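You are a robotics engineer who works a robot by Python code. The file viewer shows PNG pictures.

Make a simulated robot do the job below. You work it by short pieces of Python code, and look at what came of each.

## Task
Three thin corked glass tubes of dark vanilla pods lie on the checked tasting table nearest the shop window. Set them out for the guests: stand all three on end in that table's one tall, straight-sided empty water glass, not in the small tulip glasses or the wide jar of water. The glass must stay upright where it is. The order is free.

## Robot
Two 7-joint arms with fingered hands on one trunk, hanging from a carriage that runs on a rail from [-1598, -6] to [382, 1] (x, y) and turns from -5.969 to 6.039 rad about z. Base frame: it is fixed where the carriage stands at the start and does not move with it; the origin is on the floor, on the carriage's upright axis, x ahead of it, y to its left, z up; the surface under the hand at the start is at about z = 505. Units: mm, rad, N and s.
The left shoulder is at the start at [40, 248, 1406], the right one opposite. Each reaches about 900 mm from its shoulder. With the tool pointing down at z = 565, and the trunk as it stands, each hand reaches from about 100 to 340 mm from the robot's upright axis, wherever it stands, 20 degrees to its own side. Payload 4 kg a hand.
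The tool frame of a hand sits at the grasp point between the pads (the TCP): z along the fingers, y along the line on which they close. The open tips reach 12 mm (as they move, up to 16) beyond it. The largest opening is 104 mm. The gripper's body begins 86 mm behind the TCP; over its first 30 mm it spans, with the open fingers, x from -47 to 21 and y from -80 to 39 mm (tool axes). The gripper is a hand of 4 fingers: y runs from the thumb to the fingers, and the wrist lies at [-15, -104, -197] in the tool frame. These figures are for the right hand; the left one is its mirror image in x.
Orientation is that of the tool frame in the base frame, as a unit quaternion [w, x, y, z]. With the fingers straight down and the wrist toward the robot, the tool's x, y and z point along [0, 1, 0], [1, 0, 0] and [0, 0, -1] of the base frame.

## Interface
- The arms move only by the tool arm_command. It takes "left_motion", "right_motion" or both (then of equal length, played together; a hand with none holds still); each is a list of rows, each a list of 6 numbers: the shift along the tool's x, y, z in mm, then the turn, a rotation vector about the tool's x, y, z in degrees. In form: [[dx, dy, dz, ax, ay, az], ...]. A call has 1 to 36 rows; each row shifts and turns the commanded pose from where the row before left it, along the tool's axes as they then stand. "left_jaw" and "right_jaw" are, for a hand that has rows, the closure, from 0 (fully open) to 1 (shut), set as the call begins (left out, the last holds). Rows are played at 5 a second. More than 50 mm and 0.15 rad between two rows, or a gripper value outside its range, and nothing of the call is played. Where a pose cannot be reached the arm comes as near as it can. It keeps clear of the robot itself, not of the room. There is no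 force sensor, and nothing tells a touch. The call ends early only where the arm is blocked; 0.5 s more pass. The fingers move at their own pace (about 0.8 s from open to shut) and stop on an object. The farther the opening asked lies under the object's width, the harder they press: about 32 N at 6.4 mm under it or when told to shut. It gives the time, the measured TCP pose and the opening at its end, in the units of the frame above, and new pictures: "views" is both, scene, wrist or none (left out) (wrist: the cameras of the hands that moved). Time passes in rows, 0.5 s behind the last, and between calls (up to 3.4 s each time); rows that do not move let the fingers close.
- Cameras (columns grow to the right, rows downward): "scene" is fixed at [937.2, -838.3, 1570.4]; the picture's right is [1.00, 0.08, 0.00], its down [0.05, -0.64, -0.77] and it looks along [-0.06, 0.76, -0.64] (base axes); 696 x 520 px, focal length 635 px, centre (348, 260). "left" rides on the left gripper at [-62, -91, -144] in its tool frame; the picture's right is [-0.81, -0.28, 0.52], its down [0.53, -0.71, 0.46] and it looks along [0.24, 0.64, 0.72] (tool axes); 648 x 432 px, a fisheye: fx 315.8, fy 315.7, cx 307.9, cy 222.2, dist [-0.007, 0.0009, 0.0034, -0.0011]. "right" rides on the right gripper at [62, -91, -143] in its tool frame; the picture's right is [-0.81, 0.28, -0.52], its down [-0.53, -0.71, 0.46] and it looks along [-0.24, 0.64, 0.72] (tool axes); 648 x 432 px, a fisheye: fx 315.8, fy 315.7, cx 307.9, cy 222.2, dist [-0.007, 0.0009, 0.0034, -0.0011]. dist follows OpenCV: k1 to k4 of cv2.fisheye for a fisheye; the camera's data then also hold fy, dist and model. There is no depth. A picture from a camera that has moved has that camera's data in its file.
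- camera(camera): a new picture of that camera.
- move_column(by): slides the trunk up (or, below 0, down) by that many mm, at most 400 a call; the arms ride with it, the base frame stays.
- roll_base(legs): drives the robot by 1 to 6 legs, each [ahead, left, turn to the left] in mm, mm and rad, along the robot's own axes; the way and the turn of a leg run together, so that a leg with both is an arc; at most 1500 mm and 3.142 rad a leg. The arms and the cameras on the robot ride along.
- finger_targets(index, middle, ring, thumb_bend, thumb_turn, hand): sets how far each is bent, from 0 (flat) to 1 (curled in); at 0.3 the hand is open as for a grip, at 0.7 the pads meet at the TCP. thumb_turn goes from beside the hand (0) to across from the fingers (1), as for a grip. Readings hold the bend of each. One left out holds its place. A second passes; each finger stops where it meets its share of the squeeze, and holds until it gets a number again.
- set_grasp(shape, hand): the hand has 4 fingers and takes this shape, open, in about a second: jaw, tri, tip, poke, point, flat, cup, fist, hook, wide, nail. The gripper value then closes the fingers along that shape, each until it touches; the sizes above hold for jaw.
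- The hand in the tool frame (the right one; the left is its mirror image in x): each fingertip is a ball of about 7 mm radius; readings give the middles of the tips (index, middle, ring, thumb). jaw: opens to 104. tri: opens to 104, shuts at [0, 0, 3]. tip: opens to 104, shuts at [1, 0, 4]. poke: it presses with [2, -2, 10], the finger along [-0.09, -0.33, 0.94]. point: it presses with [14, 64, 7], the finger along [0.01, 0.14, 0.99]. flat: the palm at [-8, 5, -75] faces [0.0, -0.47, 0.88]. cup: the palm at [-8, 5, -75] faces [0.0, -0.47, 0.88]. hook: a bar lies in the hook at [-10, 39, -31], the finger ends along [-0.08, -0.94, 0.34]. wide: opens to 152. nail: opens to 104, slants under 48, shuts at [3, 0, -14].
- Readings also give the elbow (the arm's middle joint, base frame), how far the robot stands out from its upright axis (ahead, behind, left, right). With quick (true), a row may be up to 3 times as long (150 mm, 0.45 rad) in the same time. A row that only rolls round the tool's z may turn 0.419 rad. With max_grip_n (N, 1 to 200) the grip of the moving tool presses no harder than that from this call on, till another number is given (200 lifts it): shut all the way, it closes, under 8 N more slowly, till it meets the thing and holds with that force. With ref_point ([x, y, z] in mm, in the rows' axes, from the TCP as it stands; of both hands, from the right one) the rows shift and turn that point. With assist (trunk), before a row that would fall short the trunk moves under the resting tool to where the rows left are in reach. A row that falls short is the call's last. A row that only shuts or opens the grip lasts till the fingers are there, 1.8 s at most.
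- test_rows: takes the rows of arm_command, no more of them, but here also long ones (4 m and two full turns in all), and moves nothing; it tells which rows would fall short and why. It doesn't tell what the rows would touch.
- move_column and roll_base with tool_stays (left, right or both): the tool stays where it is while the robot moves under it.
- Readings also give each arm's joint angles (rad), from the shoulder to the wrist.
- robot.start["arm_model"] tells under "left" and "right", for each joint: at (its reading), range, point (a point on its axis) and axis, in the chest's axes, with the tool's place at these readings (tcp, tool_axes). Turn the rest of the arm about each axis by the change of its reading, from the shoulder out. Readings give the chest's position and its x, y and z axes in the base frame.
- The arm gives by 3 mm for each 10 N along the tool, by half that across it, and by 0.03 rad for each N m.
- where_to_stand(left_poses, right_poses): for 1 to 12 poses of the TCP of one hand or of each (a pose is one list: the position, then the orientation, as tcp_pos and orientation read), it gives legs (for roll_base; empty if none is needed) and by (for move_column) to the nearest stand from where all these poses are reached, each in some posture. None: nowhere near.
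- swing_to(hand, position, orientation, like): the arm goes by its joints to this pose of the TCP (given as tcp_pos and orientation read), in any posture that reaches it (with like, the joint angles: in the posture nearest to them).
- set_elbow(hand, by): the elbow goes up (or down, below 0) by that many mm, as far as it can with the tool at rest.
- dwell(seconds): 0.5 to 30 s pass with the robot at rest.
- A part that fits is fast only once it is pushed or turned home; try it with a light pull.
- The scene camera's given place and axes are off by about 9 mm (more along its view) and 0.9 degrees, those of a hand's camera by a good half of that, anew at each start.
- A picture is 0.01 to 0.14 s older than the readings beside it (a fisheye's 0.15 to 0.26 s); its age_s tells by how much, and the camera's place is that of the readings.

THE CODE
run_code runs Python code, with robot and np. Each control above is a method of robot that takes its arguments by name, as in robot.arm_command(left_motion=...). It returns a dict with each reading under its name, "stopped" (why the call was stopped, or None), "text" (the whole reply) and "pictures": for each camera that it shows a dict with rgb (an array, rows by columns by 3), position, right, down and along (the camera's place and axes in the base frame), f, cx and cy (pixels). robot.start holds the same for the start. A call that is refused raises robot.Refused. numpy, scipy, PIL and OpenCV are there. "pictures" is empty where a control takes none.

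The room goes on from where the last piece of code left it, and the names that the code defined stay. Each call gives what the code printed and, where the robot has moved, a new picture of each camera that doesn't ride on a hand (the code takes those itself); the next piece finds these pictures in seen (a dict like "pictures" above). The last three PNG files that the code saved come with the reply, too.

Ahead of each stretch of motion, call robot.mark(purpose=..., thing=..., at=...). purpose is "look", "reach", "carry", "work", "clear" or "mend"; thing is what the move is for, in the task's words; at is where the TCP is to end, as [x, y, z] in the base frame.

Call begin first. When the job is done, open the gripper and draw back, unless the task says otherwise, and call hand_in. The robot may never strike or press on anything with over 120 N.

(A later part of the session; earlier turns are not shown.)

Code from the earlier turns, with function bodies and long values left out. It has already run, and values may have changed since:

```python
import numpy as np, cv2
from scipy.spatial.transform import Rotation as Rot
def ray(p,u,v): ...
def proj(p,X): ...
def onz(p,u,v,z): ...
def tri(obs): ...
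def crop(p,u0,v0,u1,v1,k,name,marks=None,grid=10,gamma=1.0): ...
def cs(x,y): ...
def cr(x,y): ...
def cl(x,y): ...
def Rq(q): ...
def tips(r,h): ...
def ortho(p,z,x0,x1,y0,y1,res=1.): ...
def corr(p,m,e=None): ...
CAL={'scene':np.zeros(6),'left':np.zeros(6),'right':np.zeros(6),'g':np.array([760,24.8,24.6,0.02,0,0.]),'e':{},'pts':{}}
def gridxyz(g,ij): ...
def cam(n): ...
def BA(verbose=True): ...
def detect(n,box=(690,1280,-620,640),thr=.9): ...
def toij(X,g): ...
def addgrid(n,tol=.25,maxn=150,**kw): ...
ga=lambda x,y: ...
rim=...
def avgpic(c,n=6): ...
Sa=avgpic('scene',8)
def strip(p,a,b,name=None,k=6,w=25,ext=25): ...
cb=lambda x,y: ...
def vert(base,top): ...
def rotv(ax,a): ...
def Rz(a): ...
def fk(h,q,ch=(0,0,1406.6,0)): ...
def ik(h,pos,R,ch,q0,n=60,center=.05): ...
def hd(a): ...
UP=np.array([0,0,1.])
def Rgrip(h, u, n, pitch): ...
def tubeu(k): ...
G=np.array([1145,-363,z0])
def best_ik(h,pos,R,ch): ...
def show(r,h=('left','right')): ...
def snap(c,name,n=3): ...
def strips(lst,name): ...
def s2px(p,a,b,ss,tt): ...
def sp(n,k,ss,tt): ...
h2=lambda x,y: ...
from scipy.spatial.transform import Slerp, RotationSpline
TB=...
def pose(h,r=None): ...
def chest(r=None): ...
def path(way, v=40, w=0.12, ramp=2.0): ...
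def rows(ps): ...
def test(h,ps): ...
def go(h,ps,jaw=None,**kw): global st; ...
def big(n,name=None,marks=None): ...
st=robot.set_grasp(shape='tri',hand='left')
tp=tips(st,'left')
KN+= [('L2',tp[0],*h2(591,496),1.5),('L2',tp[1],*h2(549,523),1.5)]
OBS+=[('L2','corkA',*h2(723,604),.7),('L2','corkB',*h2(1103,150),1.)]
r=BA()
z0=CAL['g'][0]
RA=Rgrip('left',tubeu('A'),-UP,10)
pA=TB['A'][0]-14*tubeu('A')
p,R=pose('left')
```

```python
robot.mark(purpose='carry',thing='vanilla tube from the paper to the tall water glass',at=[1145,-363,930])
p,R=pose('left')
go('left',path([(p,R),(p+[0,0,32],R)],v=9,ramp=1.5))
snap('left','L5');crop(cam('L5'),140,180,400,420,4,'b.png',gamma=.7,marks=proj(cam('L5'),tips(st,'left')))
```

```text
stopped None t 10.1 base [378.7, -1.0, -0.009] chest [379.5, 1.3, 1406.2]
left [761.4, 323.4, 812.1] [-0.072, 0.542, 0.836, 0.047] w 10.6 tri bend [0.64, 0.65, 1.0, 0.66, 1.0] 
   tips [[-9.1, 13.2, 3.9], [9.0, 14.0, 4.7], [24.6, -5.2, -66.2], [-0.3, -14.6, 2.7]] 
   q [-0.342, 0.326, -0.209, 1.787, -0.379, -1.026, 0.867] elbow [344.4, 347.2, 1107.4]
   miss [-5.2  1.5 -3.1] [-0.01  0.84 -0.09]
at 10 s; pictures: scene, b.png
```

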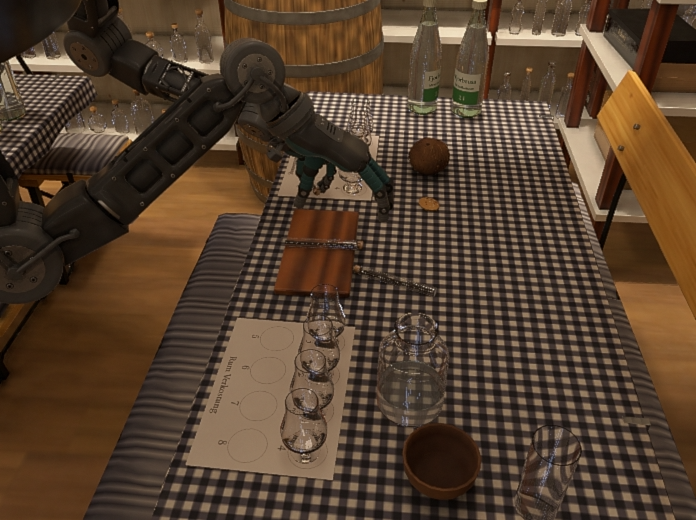

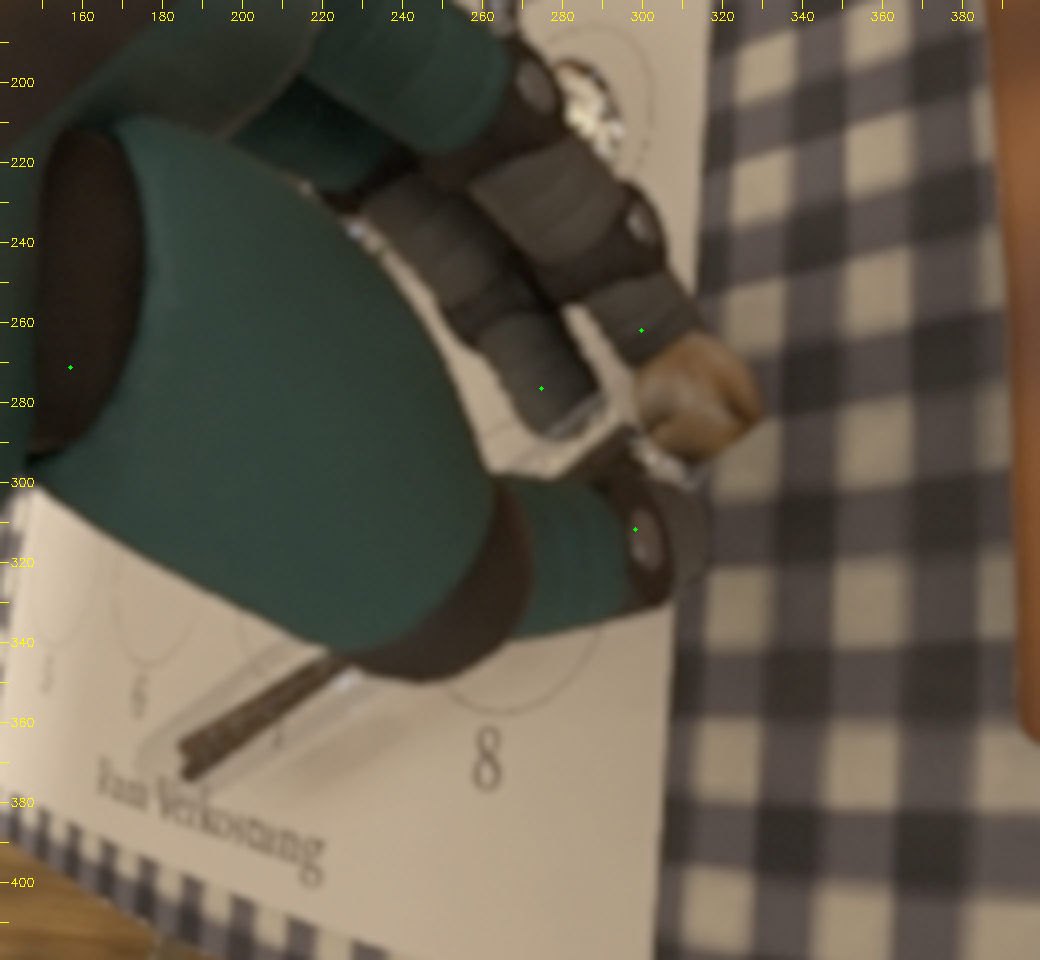

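```python
def ony(n,h,u,v,y=0.,r=None):
    p,R=pose(h,r);o,d=ray(cam(n),u,v);o=R.T@(o-p);d=R.T@d;return o+d*(y-o[1])/d[1]
for y in(-3,0,3):
    c=ony('L5','left',313.5,279,0);e=ony('L5','left',186,368.5,y);print(c.round(1),e.round(1),np.linalg.norm(c-e).round(1),np.degrees(np.arctan2((e-c)[2],(e-c)[0])).round(1))
Sc=corr(Sa,CAL['scene']);print('bottles',onz(Sc,423,108,z0).round(),onz(Sc,467,111,z0).round())
JAR=np.array([976,-203.])
def jarclear(pts,p):
    seg=np.r_[np.linspace(pts[3],pts[5],20),np.linspace(pts[5],p,15)];d=np.linalg.norm(seg[:,:2]-JAR,axis=1)
    return np.minimum(np.hypot(np.maximum(d-28,0),np.maximum(seg[:,2]-926,0)),np.hypot(np.maximum(d-53,0),np.maximum(seg[:,2]-897,0))).min().round()
for zc in(1407,):
  for th in(-70,-75,-80,-85):
    ch=(379,2,zc,np.radians(th));o=[]
    for dz in(0,80):
        b=best_ik('left',TB['B'][0]-10*tubeu('B')+[0,0,dz],Rgrip('left',tubeu('B'),-UP,8),ch);o.append(None if b is None else round(float(b[2]),2))
    for hh in(-92,-98,-104):
        for dz in(155,320):
            b=best_ik('left',G+[0,0,dz],Rgrip('left',UP,hd(hh),11),ch);o.append(None if b is None else (round(float(b[2]),2),round(float(b[0][3]),2),float(jarclear(b[3],G+[0,0,dz]))))
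    print(zc,th,o)
```

```text
[-13.1   0.    5.2] [121.3  -3.   28.8] 136.4 10.0
[-13.1   0.    5.2] [128.2   0.   34.6] 144.3 11.8
[-13.1   0.    5.2] [135.1   3.   40.5] 152.3 13.4
bottles [1003.  807.  767.] [1123.  797.  767.]
1407 -70 [0.31, 0.15, (0.61, 0.65, 55.0), (1.08, 1.4, 190.0), (0.44, 0.47, 69.0), (1.1, 1.33, 196.0), None, (1.21, 1.24, 204.0)]
1407 -75 [0.3, 0.16, (0.71, 0.75, 55.0), (0.94, 1.45, 190.0), (0.57, 0.61, 69.0), (0.88, 1.38, 196.0), (0.31, 0.35, 85.0), (0.96, 1.29, 204.0)]
1407 -80 [0.28, 0.18, (0.78, 0.82, 55.0), (0.85, 1.49, 190.0), (0.66, 0.69, 69.0), (0.87, 1.42, 196.0), (0.46, 0.5, 85.0), (0.88, 1.33, 204.0)]
1407 -85 [0.25, 0.19, (0.83, 0.86, 55.0), (0.82, 1.52, 190.0), (0.71, 0.74, 69.0), (0.84, 1.45, 196.0), (0.53, 0.57, 85.0), (0.86, 1.36, 203.0)]
at 10 s; pictures: none, as the robot has not moved
```

```python
HT={'top':np.array([-18.5,0,4.1]),'pitch':12.}
def tube_tool(h,top,pitch,Ln=165):
    sg=1 if h=='left' else -1;d=np.array([sg*np.cos(np.radians(pitch)),0,np.sin(np.radians(pitch))]);return np.array([top,top+Ln*d])
TT=tube_tool('left',HT['top'],HT['pitch'])
def sim(h,ps,ch=None,TT=None):
    q=np.array(st[h+'_joint angles']);ch=ch or chest()
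    for p,R in ps:
        q,err,mg,pts=ik(h,p,R,ch,q,n=15,center=.01)
        print(p.round(),'end',None if TT is None else (p+R@TT[1]).round(),'wrist',pts[5].round(),'elb',pts[3].round(),'err %.1f mg %.2f'%(err,mg),q.round(2))
p,R=pose('left');R1=Rgrip('left',UP,hd(-22),12)
sl=Slerp([0,1],Rot.from_matrix([R,R1]))
ps=path([(p,R),(p+[0,5,70],sl(.03).as_matrix()),(np.array([775,400,1020.]),sl(.45).as_matrix()),(np.array([829,540,1115.]),R1)],v=36,w=.12)
sim('left',ps,TT=TT);test('left',ps)
```

```text
[761. 323. 812.] end [701. 458. 799.] wrist [ 674.  263. 1009.] elb [ 345.  350. 1105.] err 0.0 mg 0.72 [-0.34  0.33 -0.21  1.79 -0.38 -1.03  0.87]
[761. 324. 821.] end [701. 458. 807.] wrist [ 673.  264. 1018.] elb [ 343.  353. 1107.] err 0.0 mg 0.69 [-0.35  0.34 -0.21  1.82 -0.36 -1.05  0.87]
[761. 325. 847.] end [700. 459. 831.] wrist [ 671.  267. 1043.] elb [ 338.  360. 1111.] err 0.0 mg 0.60 [-0.38  0.36 -0.19  1.91 -0.33 -1.09  0.85]
[761. 328. 882.] end [699. 461. 862.] wrist [ 668.  273. 1077.] elb [ 331.  369. 1117.] err 0.0 mg 0.49 [-0.4   0.39 -0.15  2.02 -0.28 -1.15  0.83]
[762. 334. 910.] end [697. 462. 875.] wrist [ 656.  289. 1101.] elb [ 314.  376. 1125.] err 0.0 mg 0.40 [-0.47  0.41 -0.08  2.11 -0.22 -1.11  0.88]
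[763. 344. 936.] end [696. 466. 887.] wrist [ 644.  308. 1121.] elb [ 299.  381. 1134.] err 0.0 mg 0.33 [-0.53  0.42  0.    2.18 -0.15 -1.06  0.92]
[766. 356. 960.] end [698. 471. 896.] wrist [ 633.  329. 1138.] elb [ 285.  385. 1143.] err 0.0 mg 0.27 [-0.58  0.42  0.09  2.24 -0.07 -1.    0.96]
[768. 370. 982.] end [701. 477. 905.] wrist [ 624.  350. 1151.] elb [ 273.  386. 1150.] err 0.0 mg 0.24 [-0.63  0.42  0.18  2.27  0.02 -0.93  0.99]
[ 771.  385. 1002.] end [707. 482. 912.] wrist [ 615.  371. 1160.] elb [ 262.  386. 1156.] err 0.0 mg 0.22 [-0.67  0.4   0.27  2.29  0.11 -0.85  1.02]
[ 775.  399. 1019.] end [713. 487. 917.] wrist [ 606.  390. 1166.] elb [ 254.  383. 1160.] err 0.0 mg 0.22 [-0.7   0.39  0.34  2.3   0.2  -0.77  1.04]
[ 779.  414. 1035.] end [722. 491. 922.] wrist [ 599.  408. 1169.] elb [ 248.  379. 1162.] err 0.0 mg 0.23 [-0.71  0.37  0.41  2.29  0.29 -0.7   1.06]
[ 783.  429. 1050.] end [733. 495. 927.] wrist [ 595.  425. 1170.] elb [ 245.  377. 1163.] err 0.0 mg 0.24 [-0.72  0.36  0.46  2.27  0.38 -0.63  1.07]
[ 789.  445. 1064.] end [746. 500. 933.] wrist [ 592.  442. 1169.] elb [ 245.  375. 1162.] err 0.0 mg 0.27 [-0.71  0.35  0.51  2.24  0.46 -0.56  1.09]
[ 796.  463. 1077.] end [761. 506. 940.] wrist [ 591.  458. 1167.] elb [ 248.  375. 1160.] err 0.0 mg 0.31 [-0.7   0.34  0.55  2.21  0.55 -0.49  1.11]
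[ 803.  481. 1089.] end [778. 512. 947.] wrist [ 592.  473. 1163.] elb [ 253.  376. 1157.] err 0.0 mg 0.35 [-0.68  0.34  0.57  2.16  0.63 -0.43  1.13]
[ 811.  500. 1099.] end [796. 519. 953.] wrist [ 595.  488. 1157.] elb [ 260.  378. 1153.] err 0.0 mg 0.40 [-0.65  0.35  0.59  2.11  0.71 -0.37  1.14]
[ 820.  519. 1108.] end [816. 528. 960.] wrist [ 601.  503. 1150.] elb [ 270.  381. 1149.] err 0.0 mg 0.46 [-0.62  0.36  0.6   2.06  0.78 -0.3   1.16]
[ 827.  535. 1113.] end [831. 535. 966.] wrist [ 606.  513. 1144.] elb [ 278.  384. 1146.] err 0.0 mg 0.51 [-0.59  0.37  0.6   2.01  0.84 -0.25  1.18]
[ 829.  540. 1115.] end [836. 537. 967.] wrist [ 608.  517. 1141.] elb [ 281.  385. 1145.] err 0.0 mg 0.52 [-0.58  0.37  0.6   1.99  0.86 -0.24  1.18]
18 rows: every row is in reach
left fingertips at the last pose, as now bent (base frame): [[841.0, 548.0, 1123.0], [838.0, 551.0, 1105.0], [764.0, 560.0, 1104.0], [828.0, 524.0, 1114.0]]
at 10 s; pictures: scene
```

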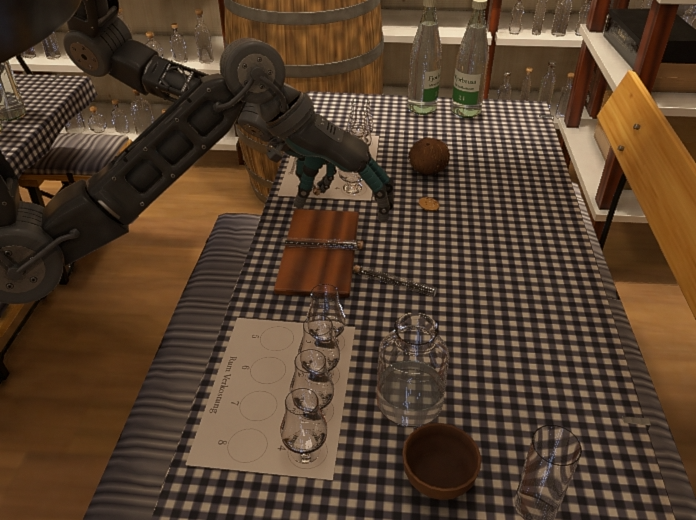

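```python
go('left',ps)
snap('left','L6');big('L6',marks=np.r_[tips(st,'left'),pose('left')[0]+TT@pose('left')[1].T])
```

```text
stopped None t 14.2 base [378.7, -1.0, -0.009] chest [379.0, 1.0, 1407.2]
left [832.5, 538.0, 1116.0] [0.615, 0.149, 0.764, -0.122] w 11.4 tri bend [0.65, 0.65, 1.0, 0.66, 1.0] 
   tips [[-9.1, 13.2, 3.9], [7.7, 12.4, 3.6], [24.4, -3.1, -66.8], [-0.3, -14.6, 2.7]] 
   q [-0.581, 0.387, 0.588, 1.99, 0.803, -0.234, 1.241] elbow [282.5, 387.3, 1146.8]
   miss [ 3.5 -2.   1. ] [-0.05  0.34 -0.22]
at 14 s; pictures: scene, L6.png
```

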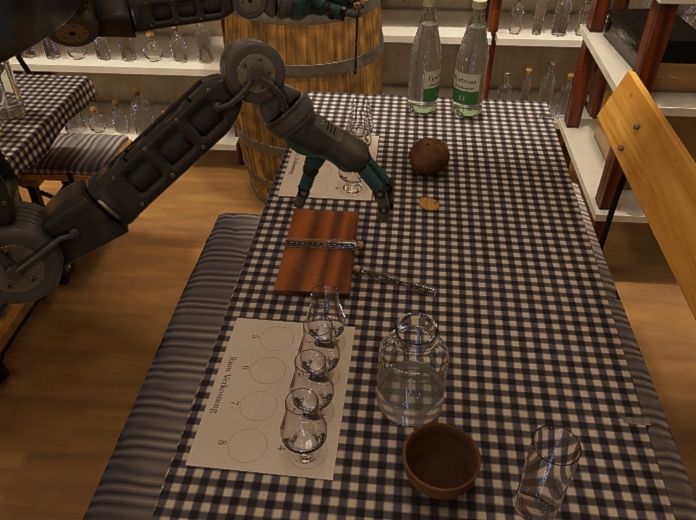

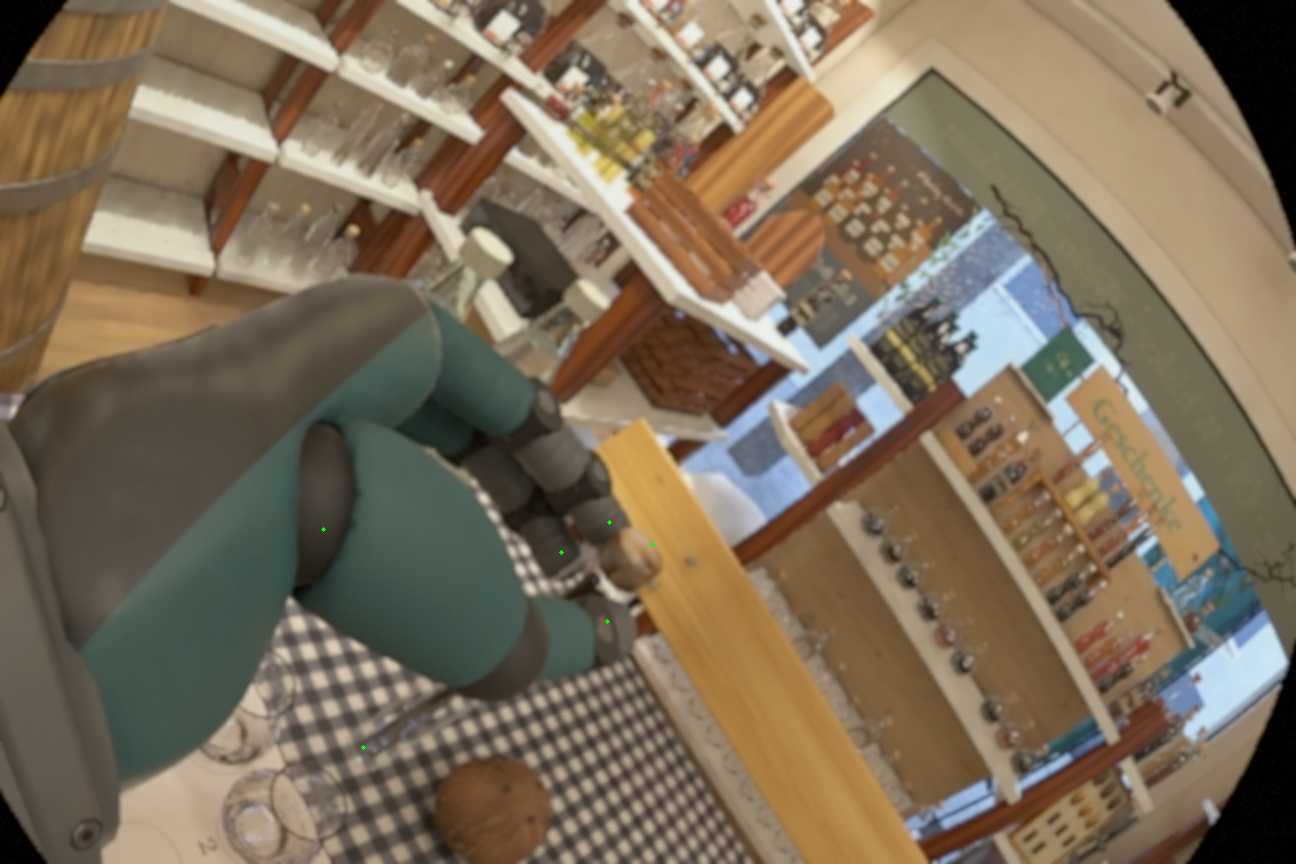

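```python
st=robot.roll_base(legs=[[0,0,-1.39]]);show(st);print(chest())
snap('left','L7');p,R=pose('left')
t=np.linspace(0,2*np.pi,17)[:-1]
def gl(G,H,r=28.5): return np.r_[np.c_[G[0]+r*np.cos(t),G[1]+r*np.sin(t),z0+0*t],np.c_[G[0]+r*np.cos(t),G[1]+r*np.sin(t),z0+H+0*t]]
big('L7',marks=np.r_[p+TT@R.T,gl(G,135)])
snap('right','R7');big('R7',marks=np.r_[p+TT@R.T,gl(G,135)])
```

```text
stopped None t 17.9 base [378.0, -0.6, -1.389] chest [378.6, 1.0, 1407.2]
left [988.7, -344.5, 1114.7] [0.397, 0.603, 0.493, -0.486] w 11.5 tri bend [0.65, 0.66, 1.0, 0.66, 1.0] 
   tips [[-9.1, 13.2, 3.9], [7.7, 12.4, 3.6], [24.4, -3.1, -66.8], [-0.3, -14.6, 2.7]] 
   q [-0.579, 0.387, 0.59, 1.99, 0.803, -0.234, 1.241] elbow [741.8, 170.5, 1145.9]
right [370.0, -489.3, 1059.0] [0.0, 0.996, 0.089, 0.0] w 103.8 jaw bend [0.3, 0.3, 0.3, 0.3, 0.97] 
   tips [[5.9, 58.1, 2.8], [-11.0, 58.9, 3.6], [-27.9, 58.9, -0.1], [-0.7, -58.9, 1.8]] 
   q [0.138, 0.124, -0.473, 2.086, -0.126, -1.578, 0.471] elbow [128.8, -154.3, 1092.3]
(378.6, 1.0, 1407.2, np.float64(-1.391327445808308))
at 18 s; pictures: scene, L7.png, R7.png
```

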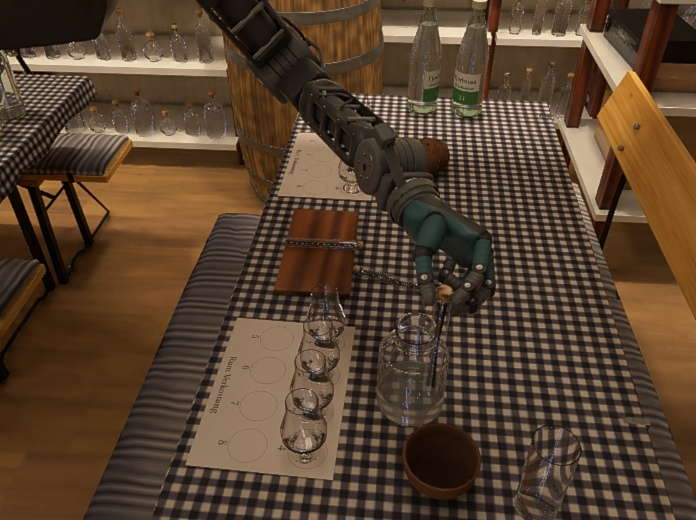

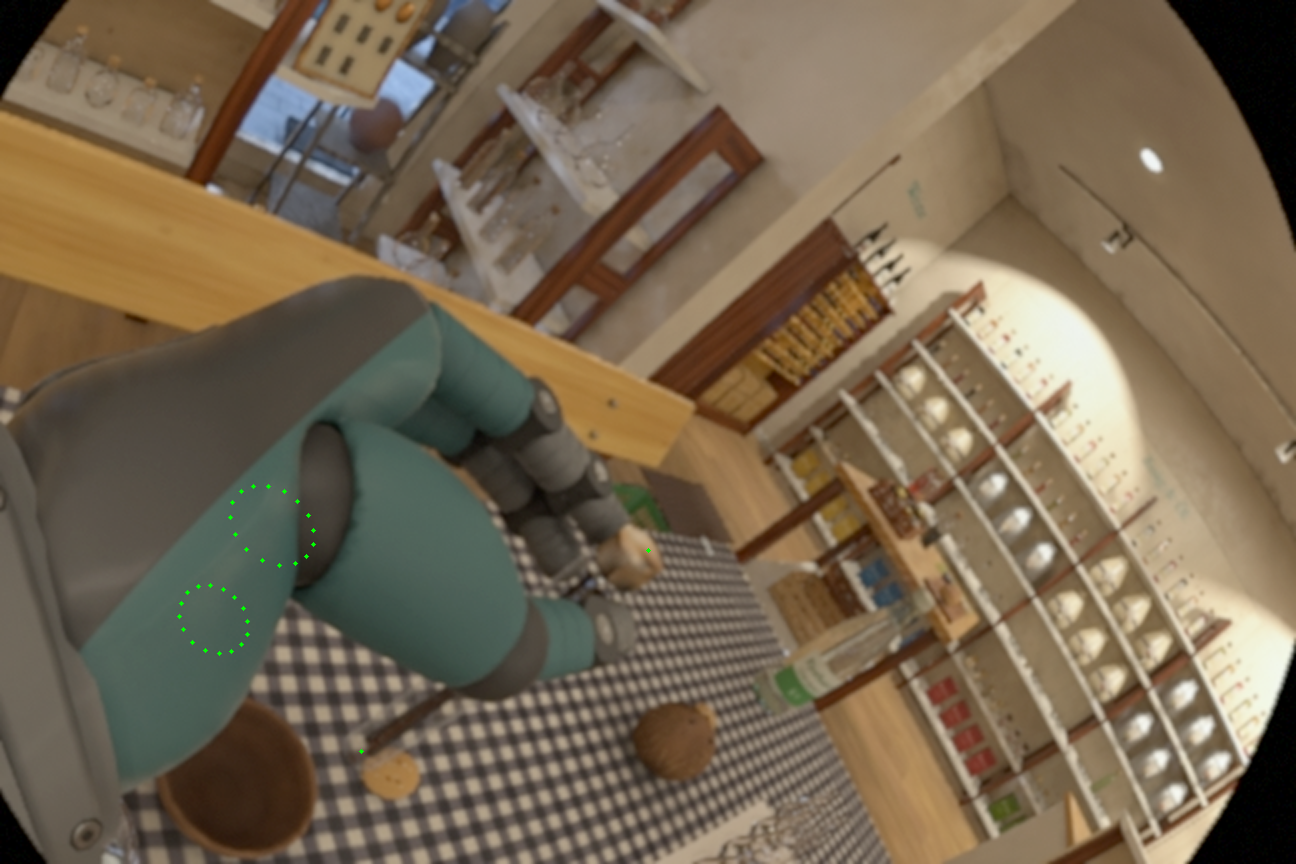

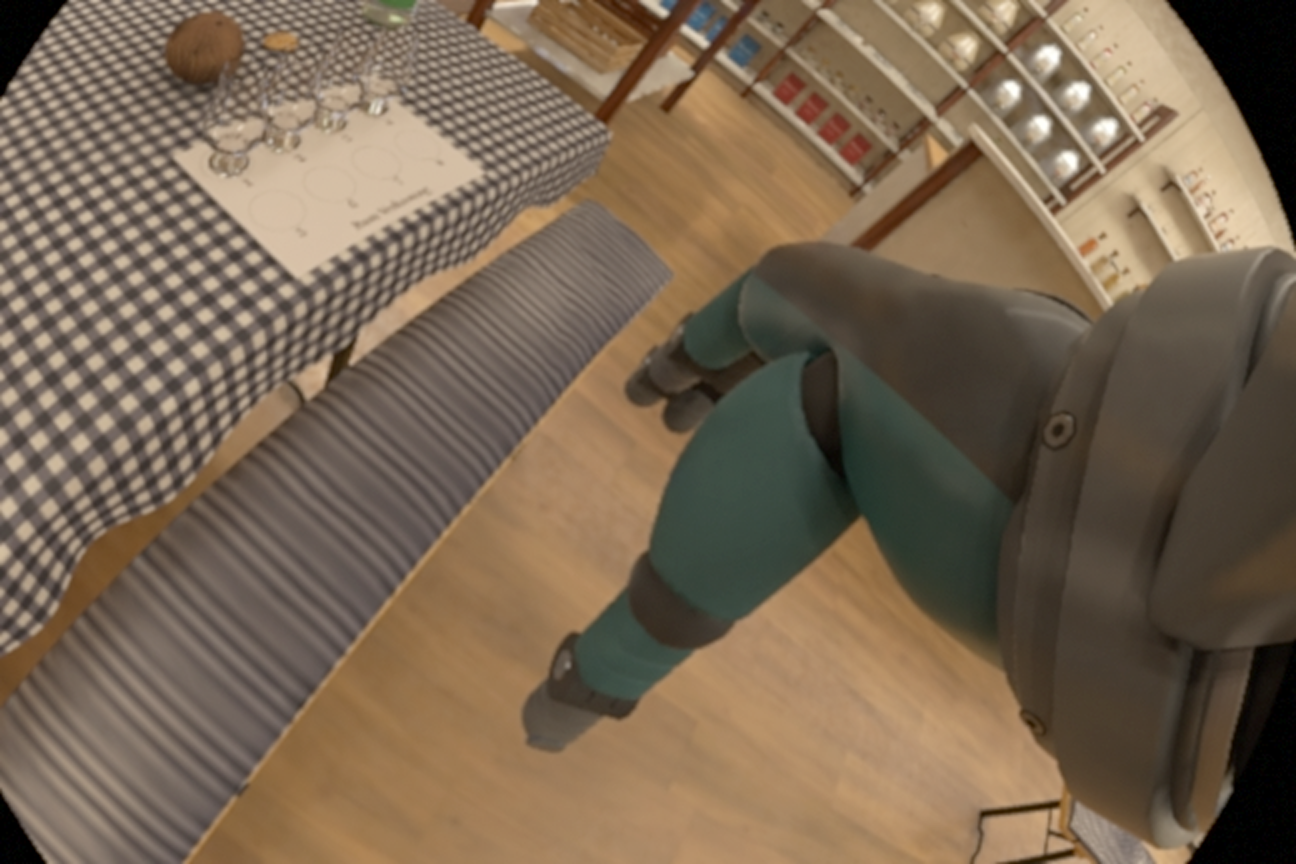

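```python
S7=avgpic('scene',6);S7c=corr(S7,CAL['scene']);W=p+TT@R.T
crop(S7c,400,260,490,410,7,'a.png',gamma=.6,marks=proj(S7c,np.r_[W,tips(st,'left')]))
crop(cam('L7'),160,230,350,410,6,'b.png',gamma=.7,marks=proj(cam('L7'),W))
```

```text
at 18 s; pictures: a.png, b.png
```

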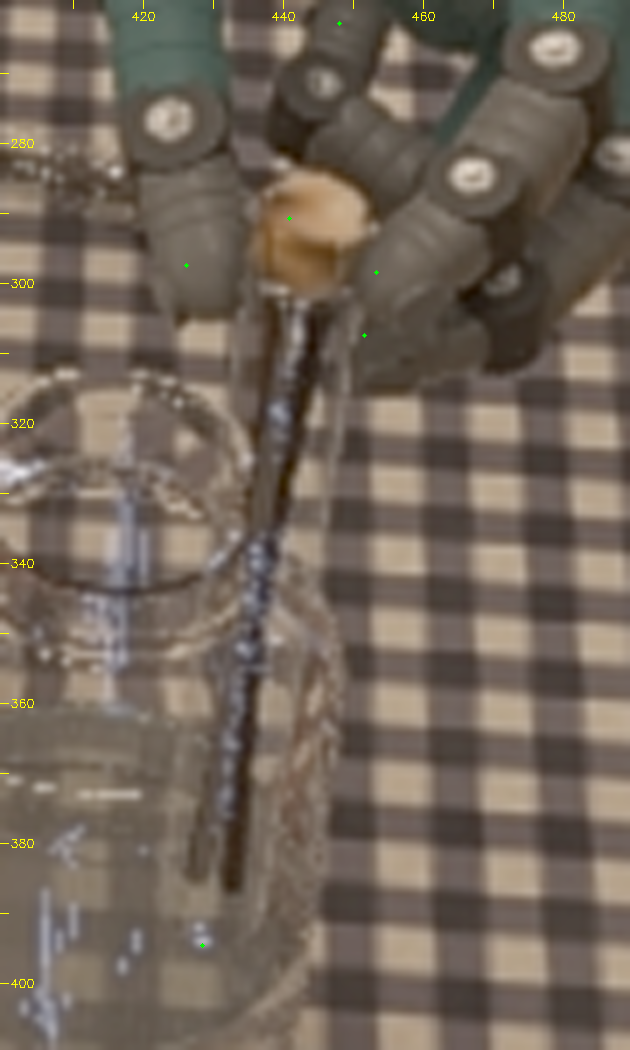

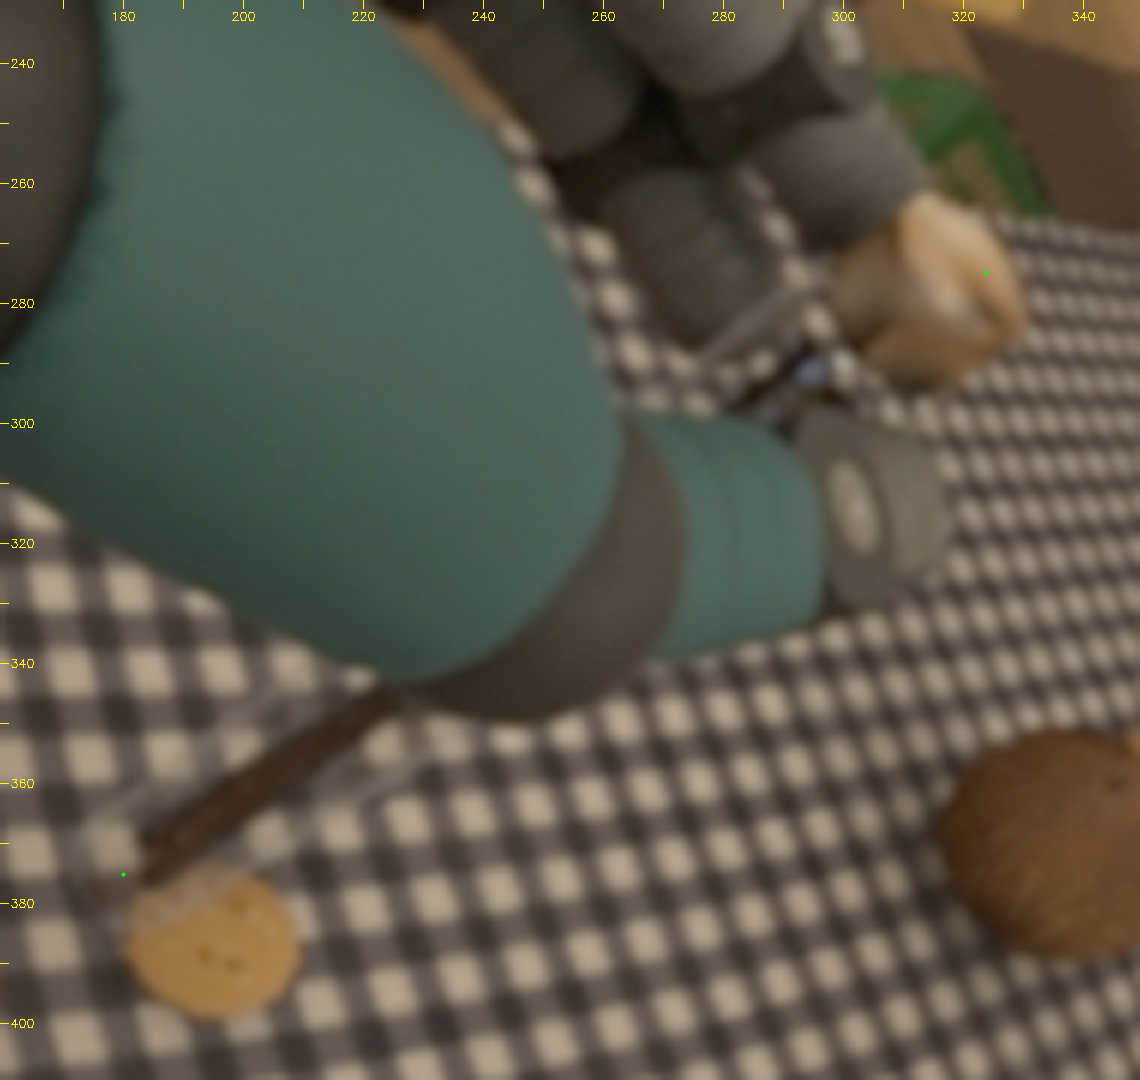

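```python
addgrid('L7',thr=.88,box=(690,1280,-900,0));addgrid('R7',thr=.88,box=(690,1280,-900,0))
tp=tips(st,'left');st7=st
KN+=[('S',tp[3],427,297.5,1.5),('S',tp[0],456,298,1.5),('S',tp[1],455,308.5,1.5)]
OBS+=[('S','top7',444.5,288.7,.6),('L7','top7',320.5,274.5,1.),('S','e7',430,386,1.),('L7','e7',184,373,1.)]
r=BA();z0=CAL['g'][0]
print(r['kn'][-6:].round(1),r['obs'][-8:].round(1),CAL['e']['L7'].round(4))
a=R.T@(CAL['pts']['top7']-p);b=R.T@(CAL['pts']['e7']-p);print(a.round(1),b.round(1),np.linalg.norm(b-a),np.degrees(np.arctan2((b-a)[2],(b-a)[0])),np.degrees(np.arctan2((b-a)[1],(b-a)[0])))
Sc=corr(Sa,CAL['scene'])
def rimfit(c,pts,H):
    Q=np.array([onz(c,u,v,z0+H) for u,v in pts])[:,:2]
    a=np.linalg.lstsq(np.c_[2*Q,np.ones(len(Q))],(Q**2).sum(1),rcond=None)[0];rr=np.sqrt(a[2]+a[0]**2+a[1]**2)
    return a[:2].round(1),rr.round(1)
for H in(125,135,145):print(H,rimfit(Sc,rim,H))
```

```text
L7 82 82 offset [-2.1 -7.8]
R7 152 82 offset [-7.5 -4.5]
scene [-4.8259  2.5042  9.2385  0.0086 -0.0033  0.0025]
left [ 5.5738 -1.4192 10.5813  0.0007  0.0034 -0.0133]
right [ 1.1194  9.5709 -5.3333 -0.0038  0.0057  0.0084]
g [768.44    24.4853  24.4162  -0.0264   6.0119   7.3671]
{'prior': 0.87, 'e': 0.62, 'obs': 0.66, 'kn': 0.7, 'flat': 0.29, 'gS': 0.53, 'gR0': 0.32, 'gL0': 0.12, 'gL1': 0.26, 'gR1': 0.49, 'gL2': 0.25, 'gL7': 0.27, 'gR7': 0.16}
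sd [1.296 1.052 1.672 0.001 0.001 0.001 0.642 0.615 0.8   0.001 0.001 0.001 0.907 0.787 0.841 0.002 0.002 0.002 0.751 0.037 0.032 0.001 0.699 0.561]
[ 1.  -0.3 -0.2  0.  -0.8 -1. ] [-0.7  0.2 -0.1 -0.6  0.2 -0.   0.   0.1] [0.3738 0.5207 0.0485 0.0034 0.0014 0.0007]
[-16.9   0.4   0.8] [134.3  -1.8  32.4] 154.41449473032372 11.824334749631427 -0.8367218206140052
125 (array([1146.1, -357.1]), np.float64(28.7))
135 (array([1142.9, -364.3]), np.float64(28.3))
145 (array([1139.7, -371.4]), np.float64(27.9))
at 18 s; pictures: none, as the robot has not moved
```

```python
def mkTT(a,b,Ln=165): d=(b-a)/np.linalg.norm(b-a);return np.array([a,a+Ln*d])
TT=mkTT(a,b)
def place(h,TT,foot,hh,up=UP):
    # tool pose that puts the tube's foot at foot, its axis along up, the fingers heading hh
    u=TT[0]-TT[1];u/=np.linalg.norm(u);n=np.array([0,0,1.]);n=n-(n@u)*u;n/=np.linalg.norm(n)
    up=np.array(up,float);up/=np.linalg.norm(up);N=hd(hh);N=N-(N@up)*up;N/=np.linalg.norm(N)
    R=np.c_[up,N,np.cross(up,N)]@np.c_[u,n,np.cross(u,n)].T
    return np.array(foot,float)-R@TT[1],R
G=np.array([1143,-364.3,z0])
tg=place('left',TT,G+11*hd(-40)+[0,0,170],-102)
ps=path([pose('left'),((pose('left')[0]+tg[0])/2+[0,0,10],tg[1]),tg],v=32)
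test('left',ps)
go('left',ps)
snap('left','L8',5);p,R=pose('left');W=p+TT@R.T
S8=avgpic('scene',6);S8c=corr(S8,CAL['scene'])
crop(S8c,490,280,640,520,4,'a.png',gamma=.6,marks=proj(S8c,W))
crop(cam('L8'),90,300,250,432,7,'b.png',gamma=.7,marks=proj(cam('L8'),np.r_[W,gl(G,135)]))
crop(cam('L8'),90,300,250,432,7,'c.png',gamma=.7)
```

```text
8 rows: every row is in reach
left fingertips at the last pose, as now bent (base frame): [[1164.0, -376.0, 1096.0], [1165.0, -373.0, 1080.0], [1164.0, -299.0, 1077.0], [1139.0, -367.0, 1087.0]]
stopped None t 19.9 base [378.0, -0.6, -1.389] chest [378.6, 1.1, 1407.2]
left [1152.8, -368.1, 1088.1] [0.4, 0.606, 0.485, -0.488] w 10.4 tri bend [0.64, 0.65, 1.0, 0.66, 1.0] 
   tips [[-8.4, 14.3, 4.1], [9.1, 12.9, 3.9], [24.4, -3.1, -66.8], [-0.3, -14.6, 2.7]] 
   q [-0.553, 1.152, 0.166, 1.325, 1.101, 0.328, 1.611] elbow [918.3, 101.6, 1284.3]
   miss [ 0.6 -0.9  1. ] [-0.01  0.17  0.05]
at 20 s; pictures: scene, a.png, b.png, c.png
```

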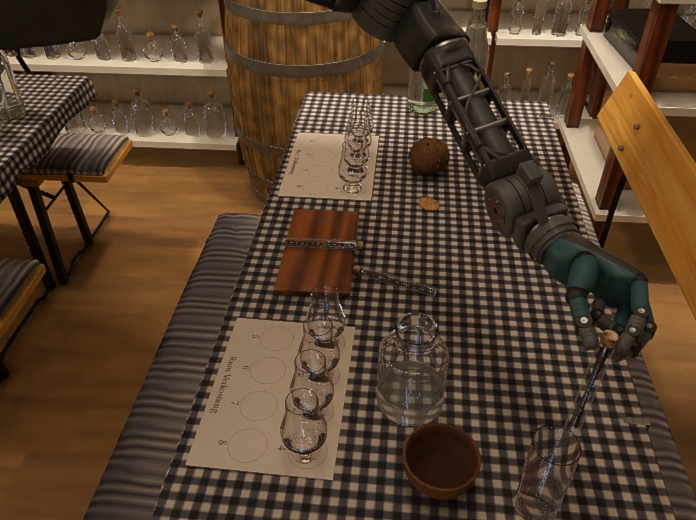

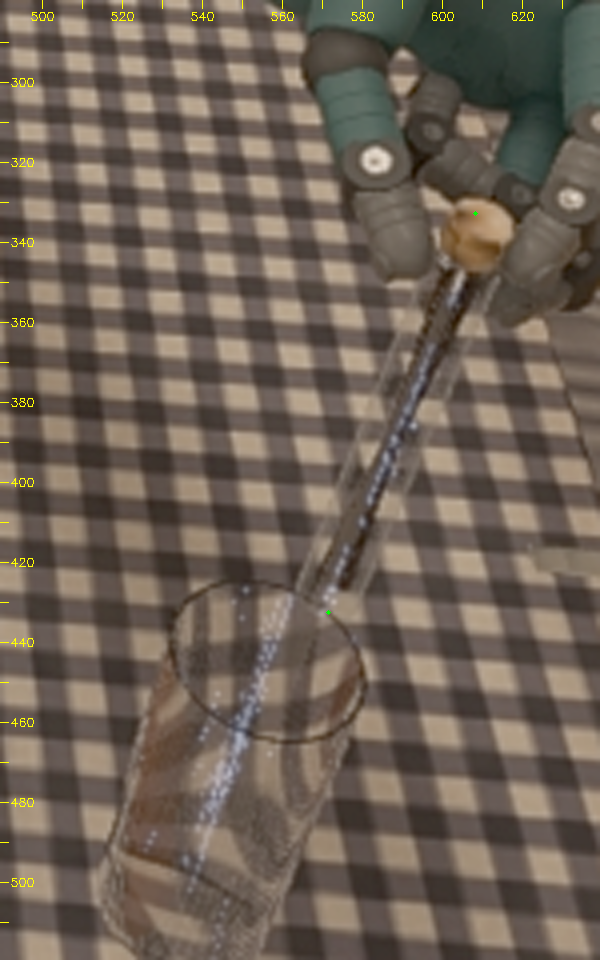

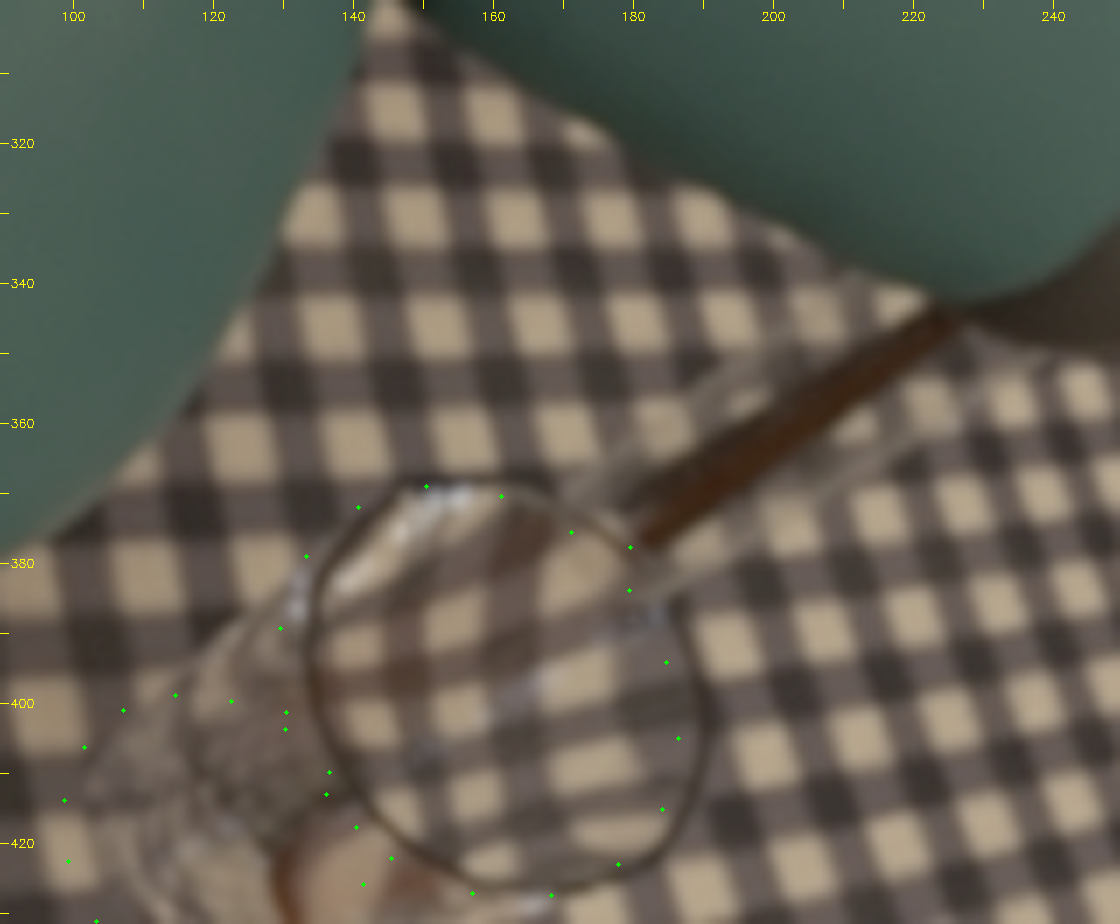

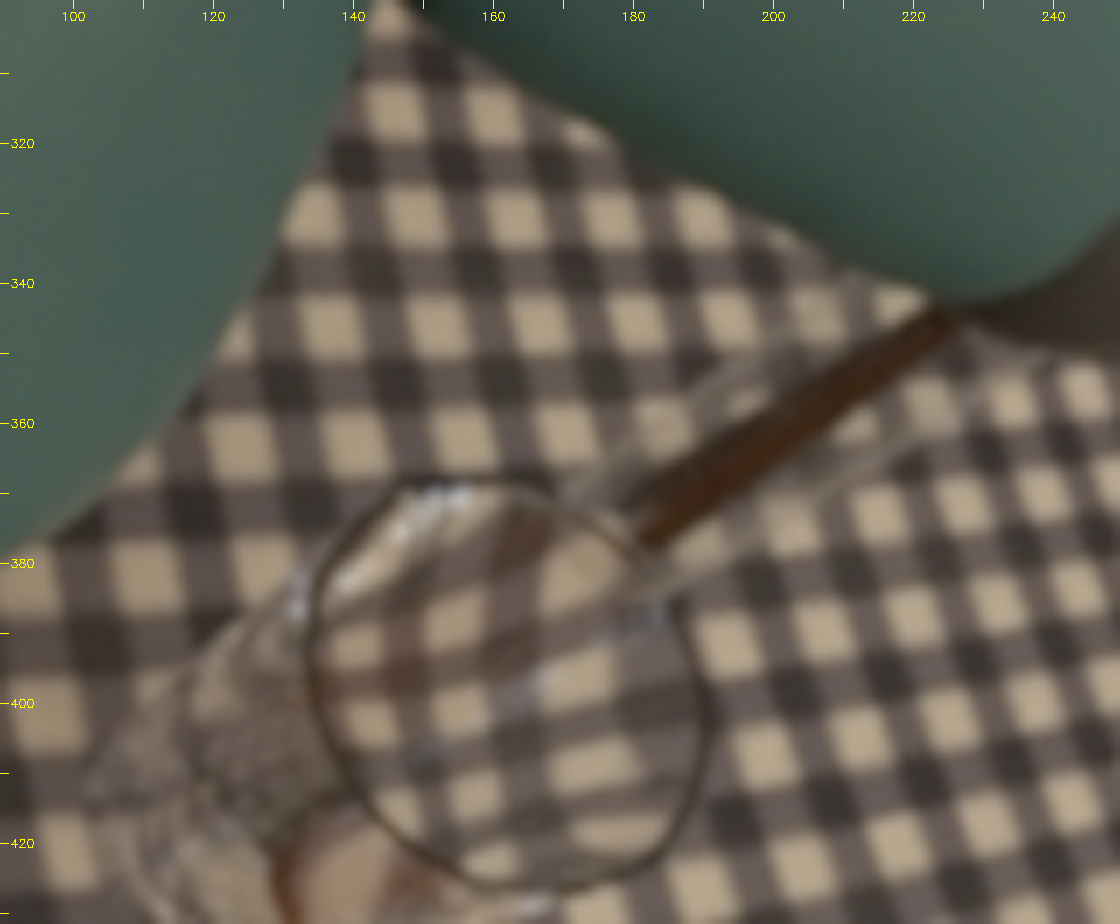

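```python
addgrid('L8',thr=.86,box=(690,1300,-900,0))
OBS+=[('S','top8',609.5,335.5,.6),('L8','top8',320.5,274.5,1.),('S','e8',572.5,426.5,1.),('L8','e8',181.5,375,1.)]
r=BA();z0=CAL['g'][0];print(CAL['e']['L8'].round(4),r['obs'][-8:].round(1))
lb=lambda x,y:(90+x/7-.5,300+y/7-.5)
rimL=[lb(*q) for q in[(405,490),(470,481),(540,490),(600,525),(680,610),(700,670),(707,730),(693,810),(660,860),(600,885),(530,890),(450,868),(385,825),(340,760),(312,680),(315,600),(350,540)]]
Sc=corr(Sa,CAL['scene'])
for H in(125,130,135,140,145):print(H,rimfit(Sc,rim,H),rimfit(cam('L8'),rimL,H))
print(CAL['pts']['top8'].round(1),CAL['pts']['e8'].round(1),W.round(1))
a8=R.T@(CAL['pts']['top8']-p);b8=R.T@(CAL['pts']['e8']-p);print(a8.round(1),b8.round(1),np.linalg.norm(a8-b8))
crop(S8c,550,390,610,450,16,'a.png',gamma=.6)
crop(S8c,500,460,580,520,12,'b.png',gamma=.6)
```

```text
L8 102 102 offset [ 4.  -0.6]
scene [-4.3533  2.4638  9.7192  0.0087 -0.0035  0.0017]
left [ 5.4532 -1.1658 10.9641 -0.0001  0.0029 -0.0141]
right [ 0.9139  9.4192 -5.2064 -0.0032  0.0054  0.0078]
g [768.3491  24.4938  24.418   -0.0255   6.2283   7.8991]
{'prior': 0.86, 'e': 0.68, 'obs': 0.65, 'kn': 0.67, 'flat': 0.29, 'gS': 0.54, 'gR0': 0.32, 'gL0': 0.12, 'gL1': 0.26, 'gR1': 0.49, 'gL2': 0.25, 'gL7': 0.28, 'gR7': 0.16, 'gL8': 0.34}
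sd [1.253 1.021 1.483 0.001 0.001 0.001 0.622 0.603 0.754 0.001 0.001 0.001 0.867 0.78  0.812 0.002 0.002 0.002 0.728 0.034 0.029 0.001 0.694 0.505]
[-0.1847 -0.4081 -0.4368  0.0007  0.0042 -0.0012] [-0.4  0.2 -0.  -0.4 -1.   0.1 -0.  -0.6]
125 (array([1146.6, -356.5]), np.float64(28.7)) (array([1142.9, -374. ]), np.float64(29.8))
130 (array([1145. , -360.1]), np.float64(28.5)) (array([1142.1, -371.5]), np.float64(29.3))
135 (array([1143.4, -363.6]), np.float64(28.3)) (array([1141.2, -369.1]), np.float64(28.8))
140 (array([1141.8, -367.2]), np.float64(28.1)) (array([1140.4, -366.6]), np.float64(28.3))
145 (array([1140.2, -370.7]), np.float64(27.9)) (array([1139.6, -364.2]), np.float64(27.7))
[1153.1 -373.7 1102.8] [1150.5 -369.8  948.1] [[1152.1 -372.3 1104.4]
 [1151.6 -372.3  939.4]]
[-15.4   1.7   2.3] [136.6  -3.5  30.7] 154.77141966701285
at 20 s; pictures: a.png, b.png
```

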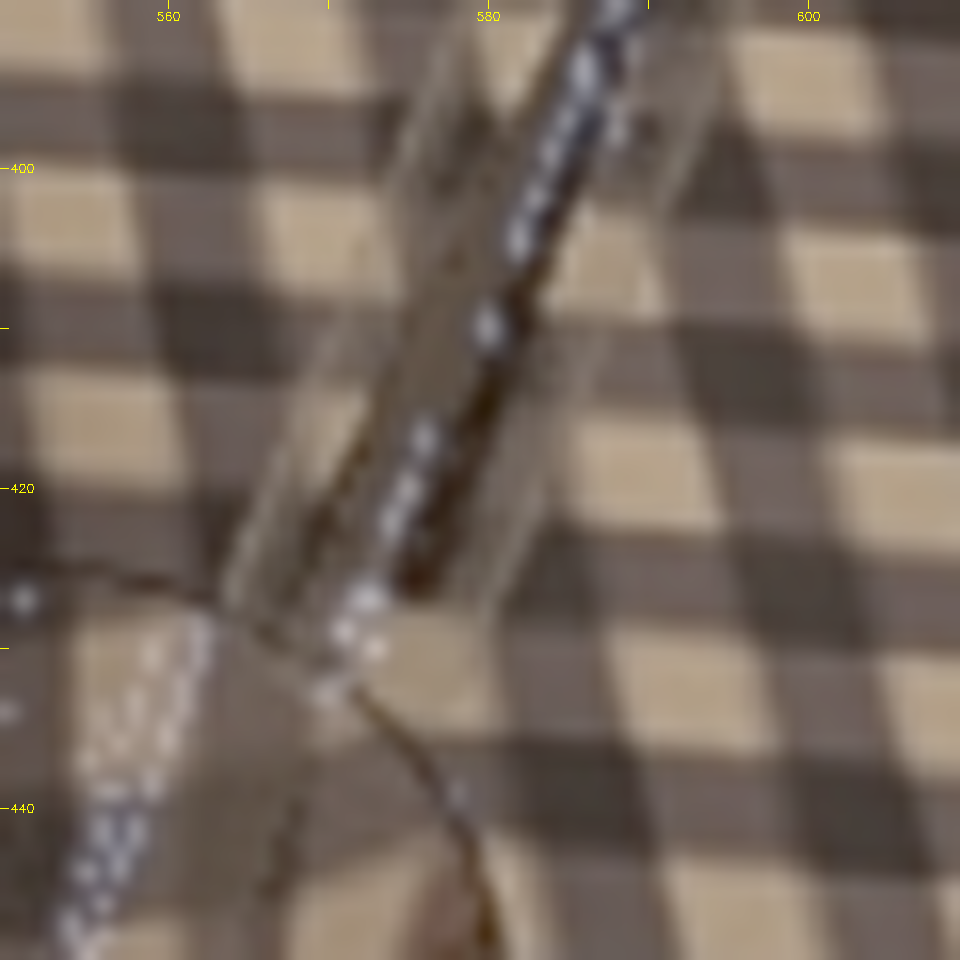

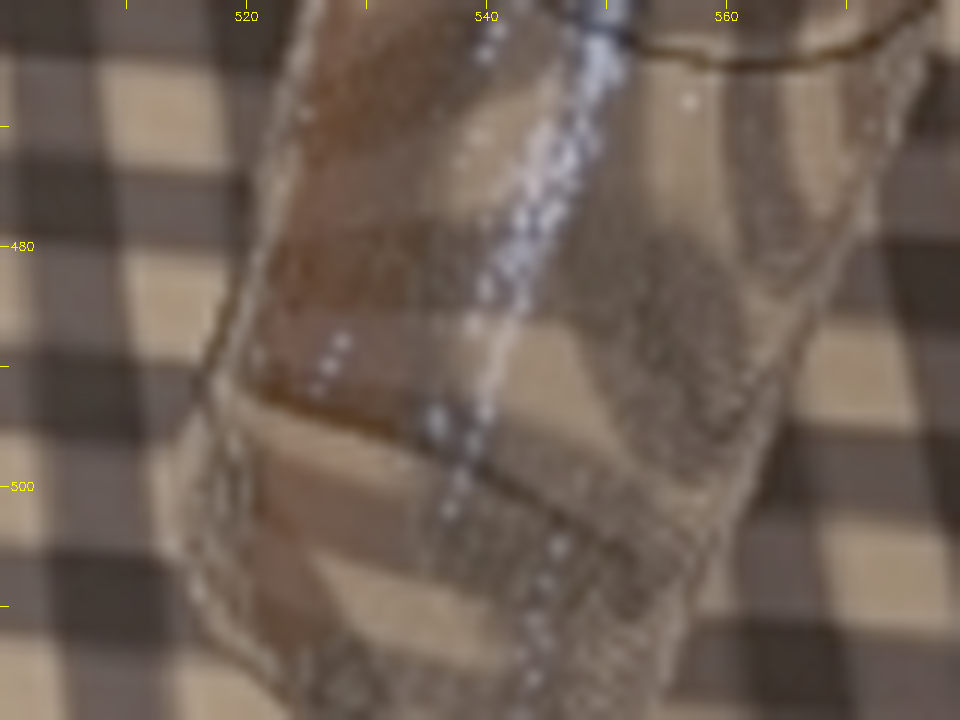

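```python
G=np.array([1141.2,-366.9,z0]);HG=140
def tang(c,z,r=27):
    v=G[:2]-c['position'][:2];n=np.array([-v[1],v[0]])/np.linalg.norm(v)
    return proj(c,[[*(G[:2]+r*n),z],[*(G[:2]-r*n),z]])
Gs=np.array([1141.8,-367.2,z0])
for f in(0,5,10,15,20,25):print(f,tang(Sc,z0+f).round(1).tolist())
S8c=corr(S8,CAL['scene'])
for u,v in((597.5,312),(618.5,328)):
    o,d=ray(S8c,u,v);o=R.T@(o-p);d=R.T@d;print([(o+d*(x-o[0])/d[0]).round() for x in(15,20)])
t=np.linspace(0,2*np.pi,41)[:-1]
crop(Sc,500,460,580,520,12,'b.png',gamma=.6,marks=proj(Sc,gl(Gs,15,28.2)))
```

```text
0 [[514.8, 496.8], [554.6, 514.9]]
5 [[515.4, 494.8], [555.4, 513.0]]
10 [[516.0, 492.8], [556.1, 511.0]]
15 [[516.6, 490.8], [556.9, 509.0]]
20 [[517.2, 488.7], [557.7, 507.0]]
25 [[517.8, 486.7], [558.5, 504.9]]
[array([ 15.,  -5., -47.]), array([ 20.,  -4., -51.])]
[array([ 15.,  17., -31.]), array([ 20.,  18., -35.])]
at 20 s; pictures: b.png
```

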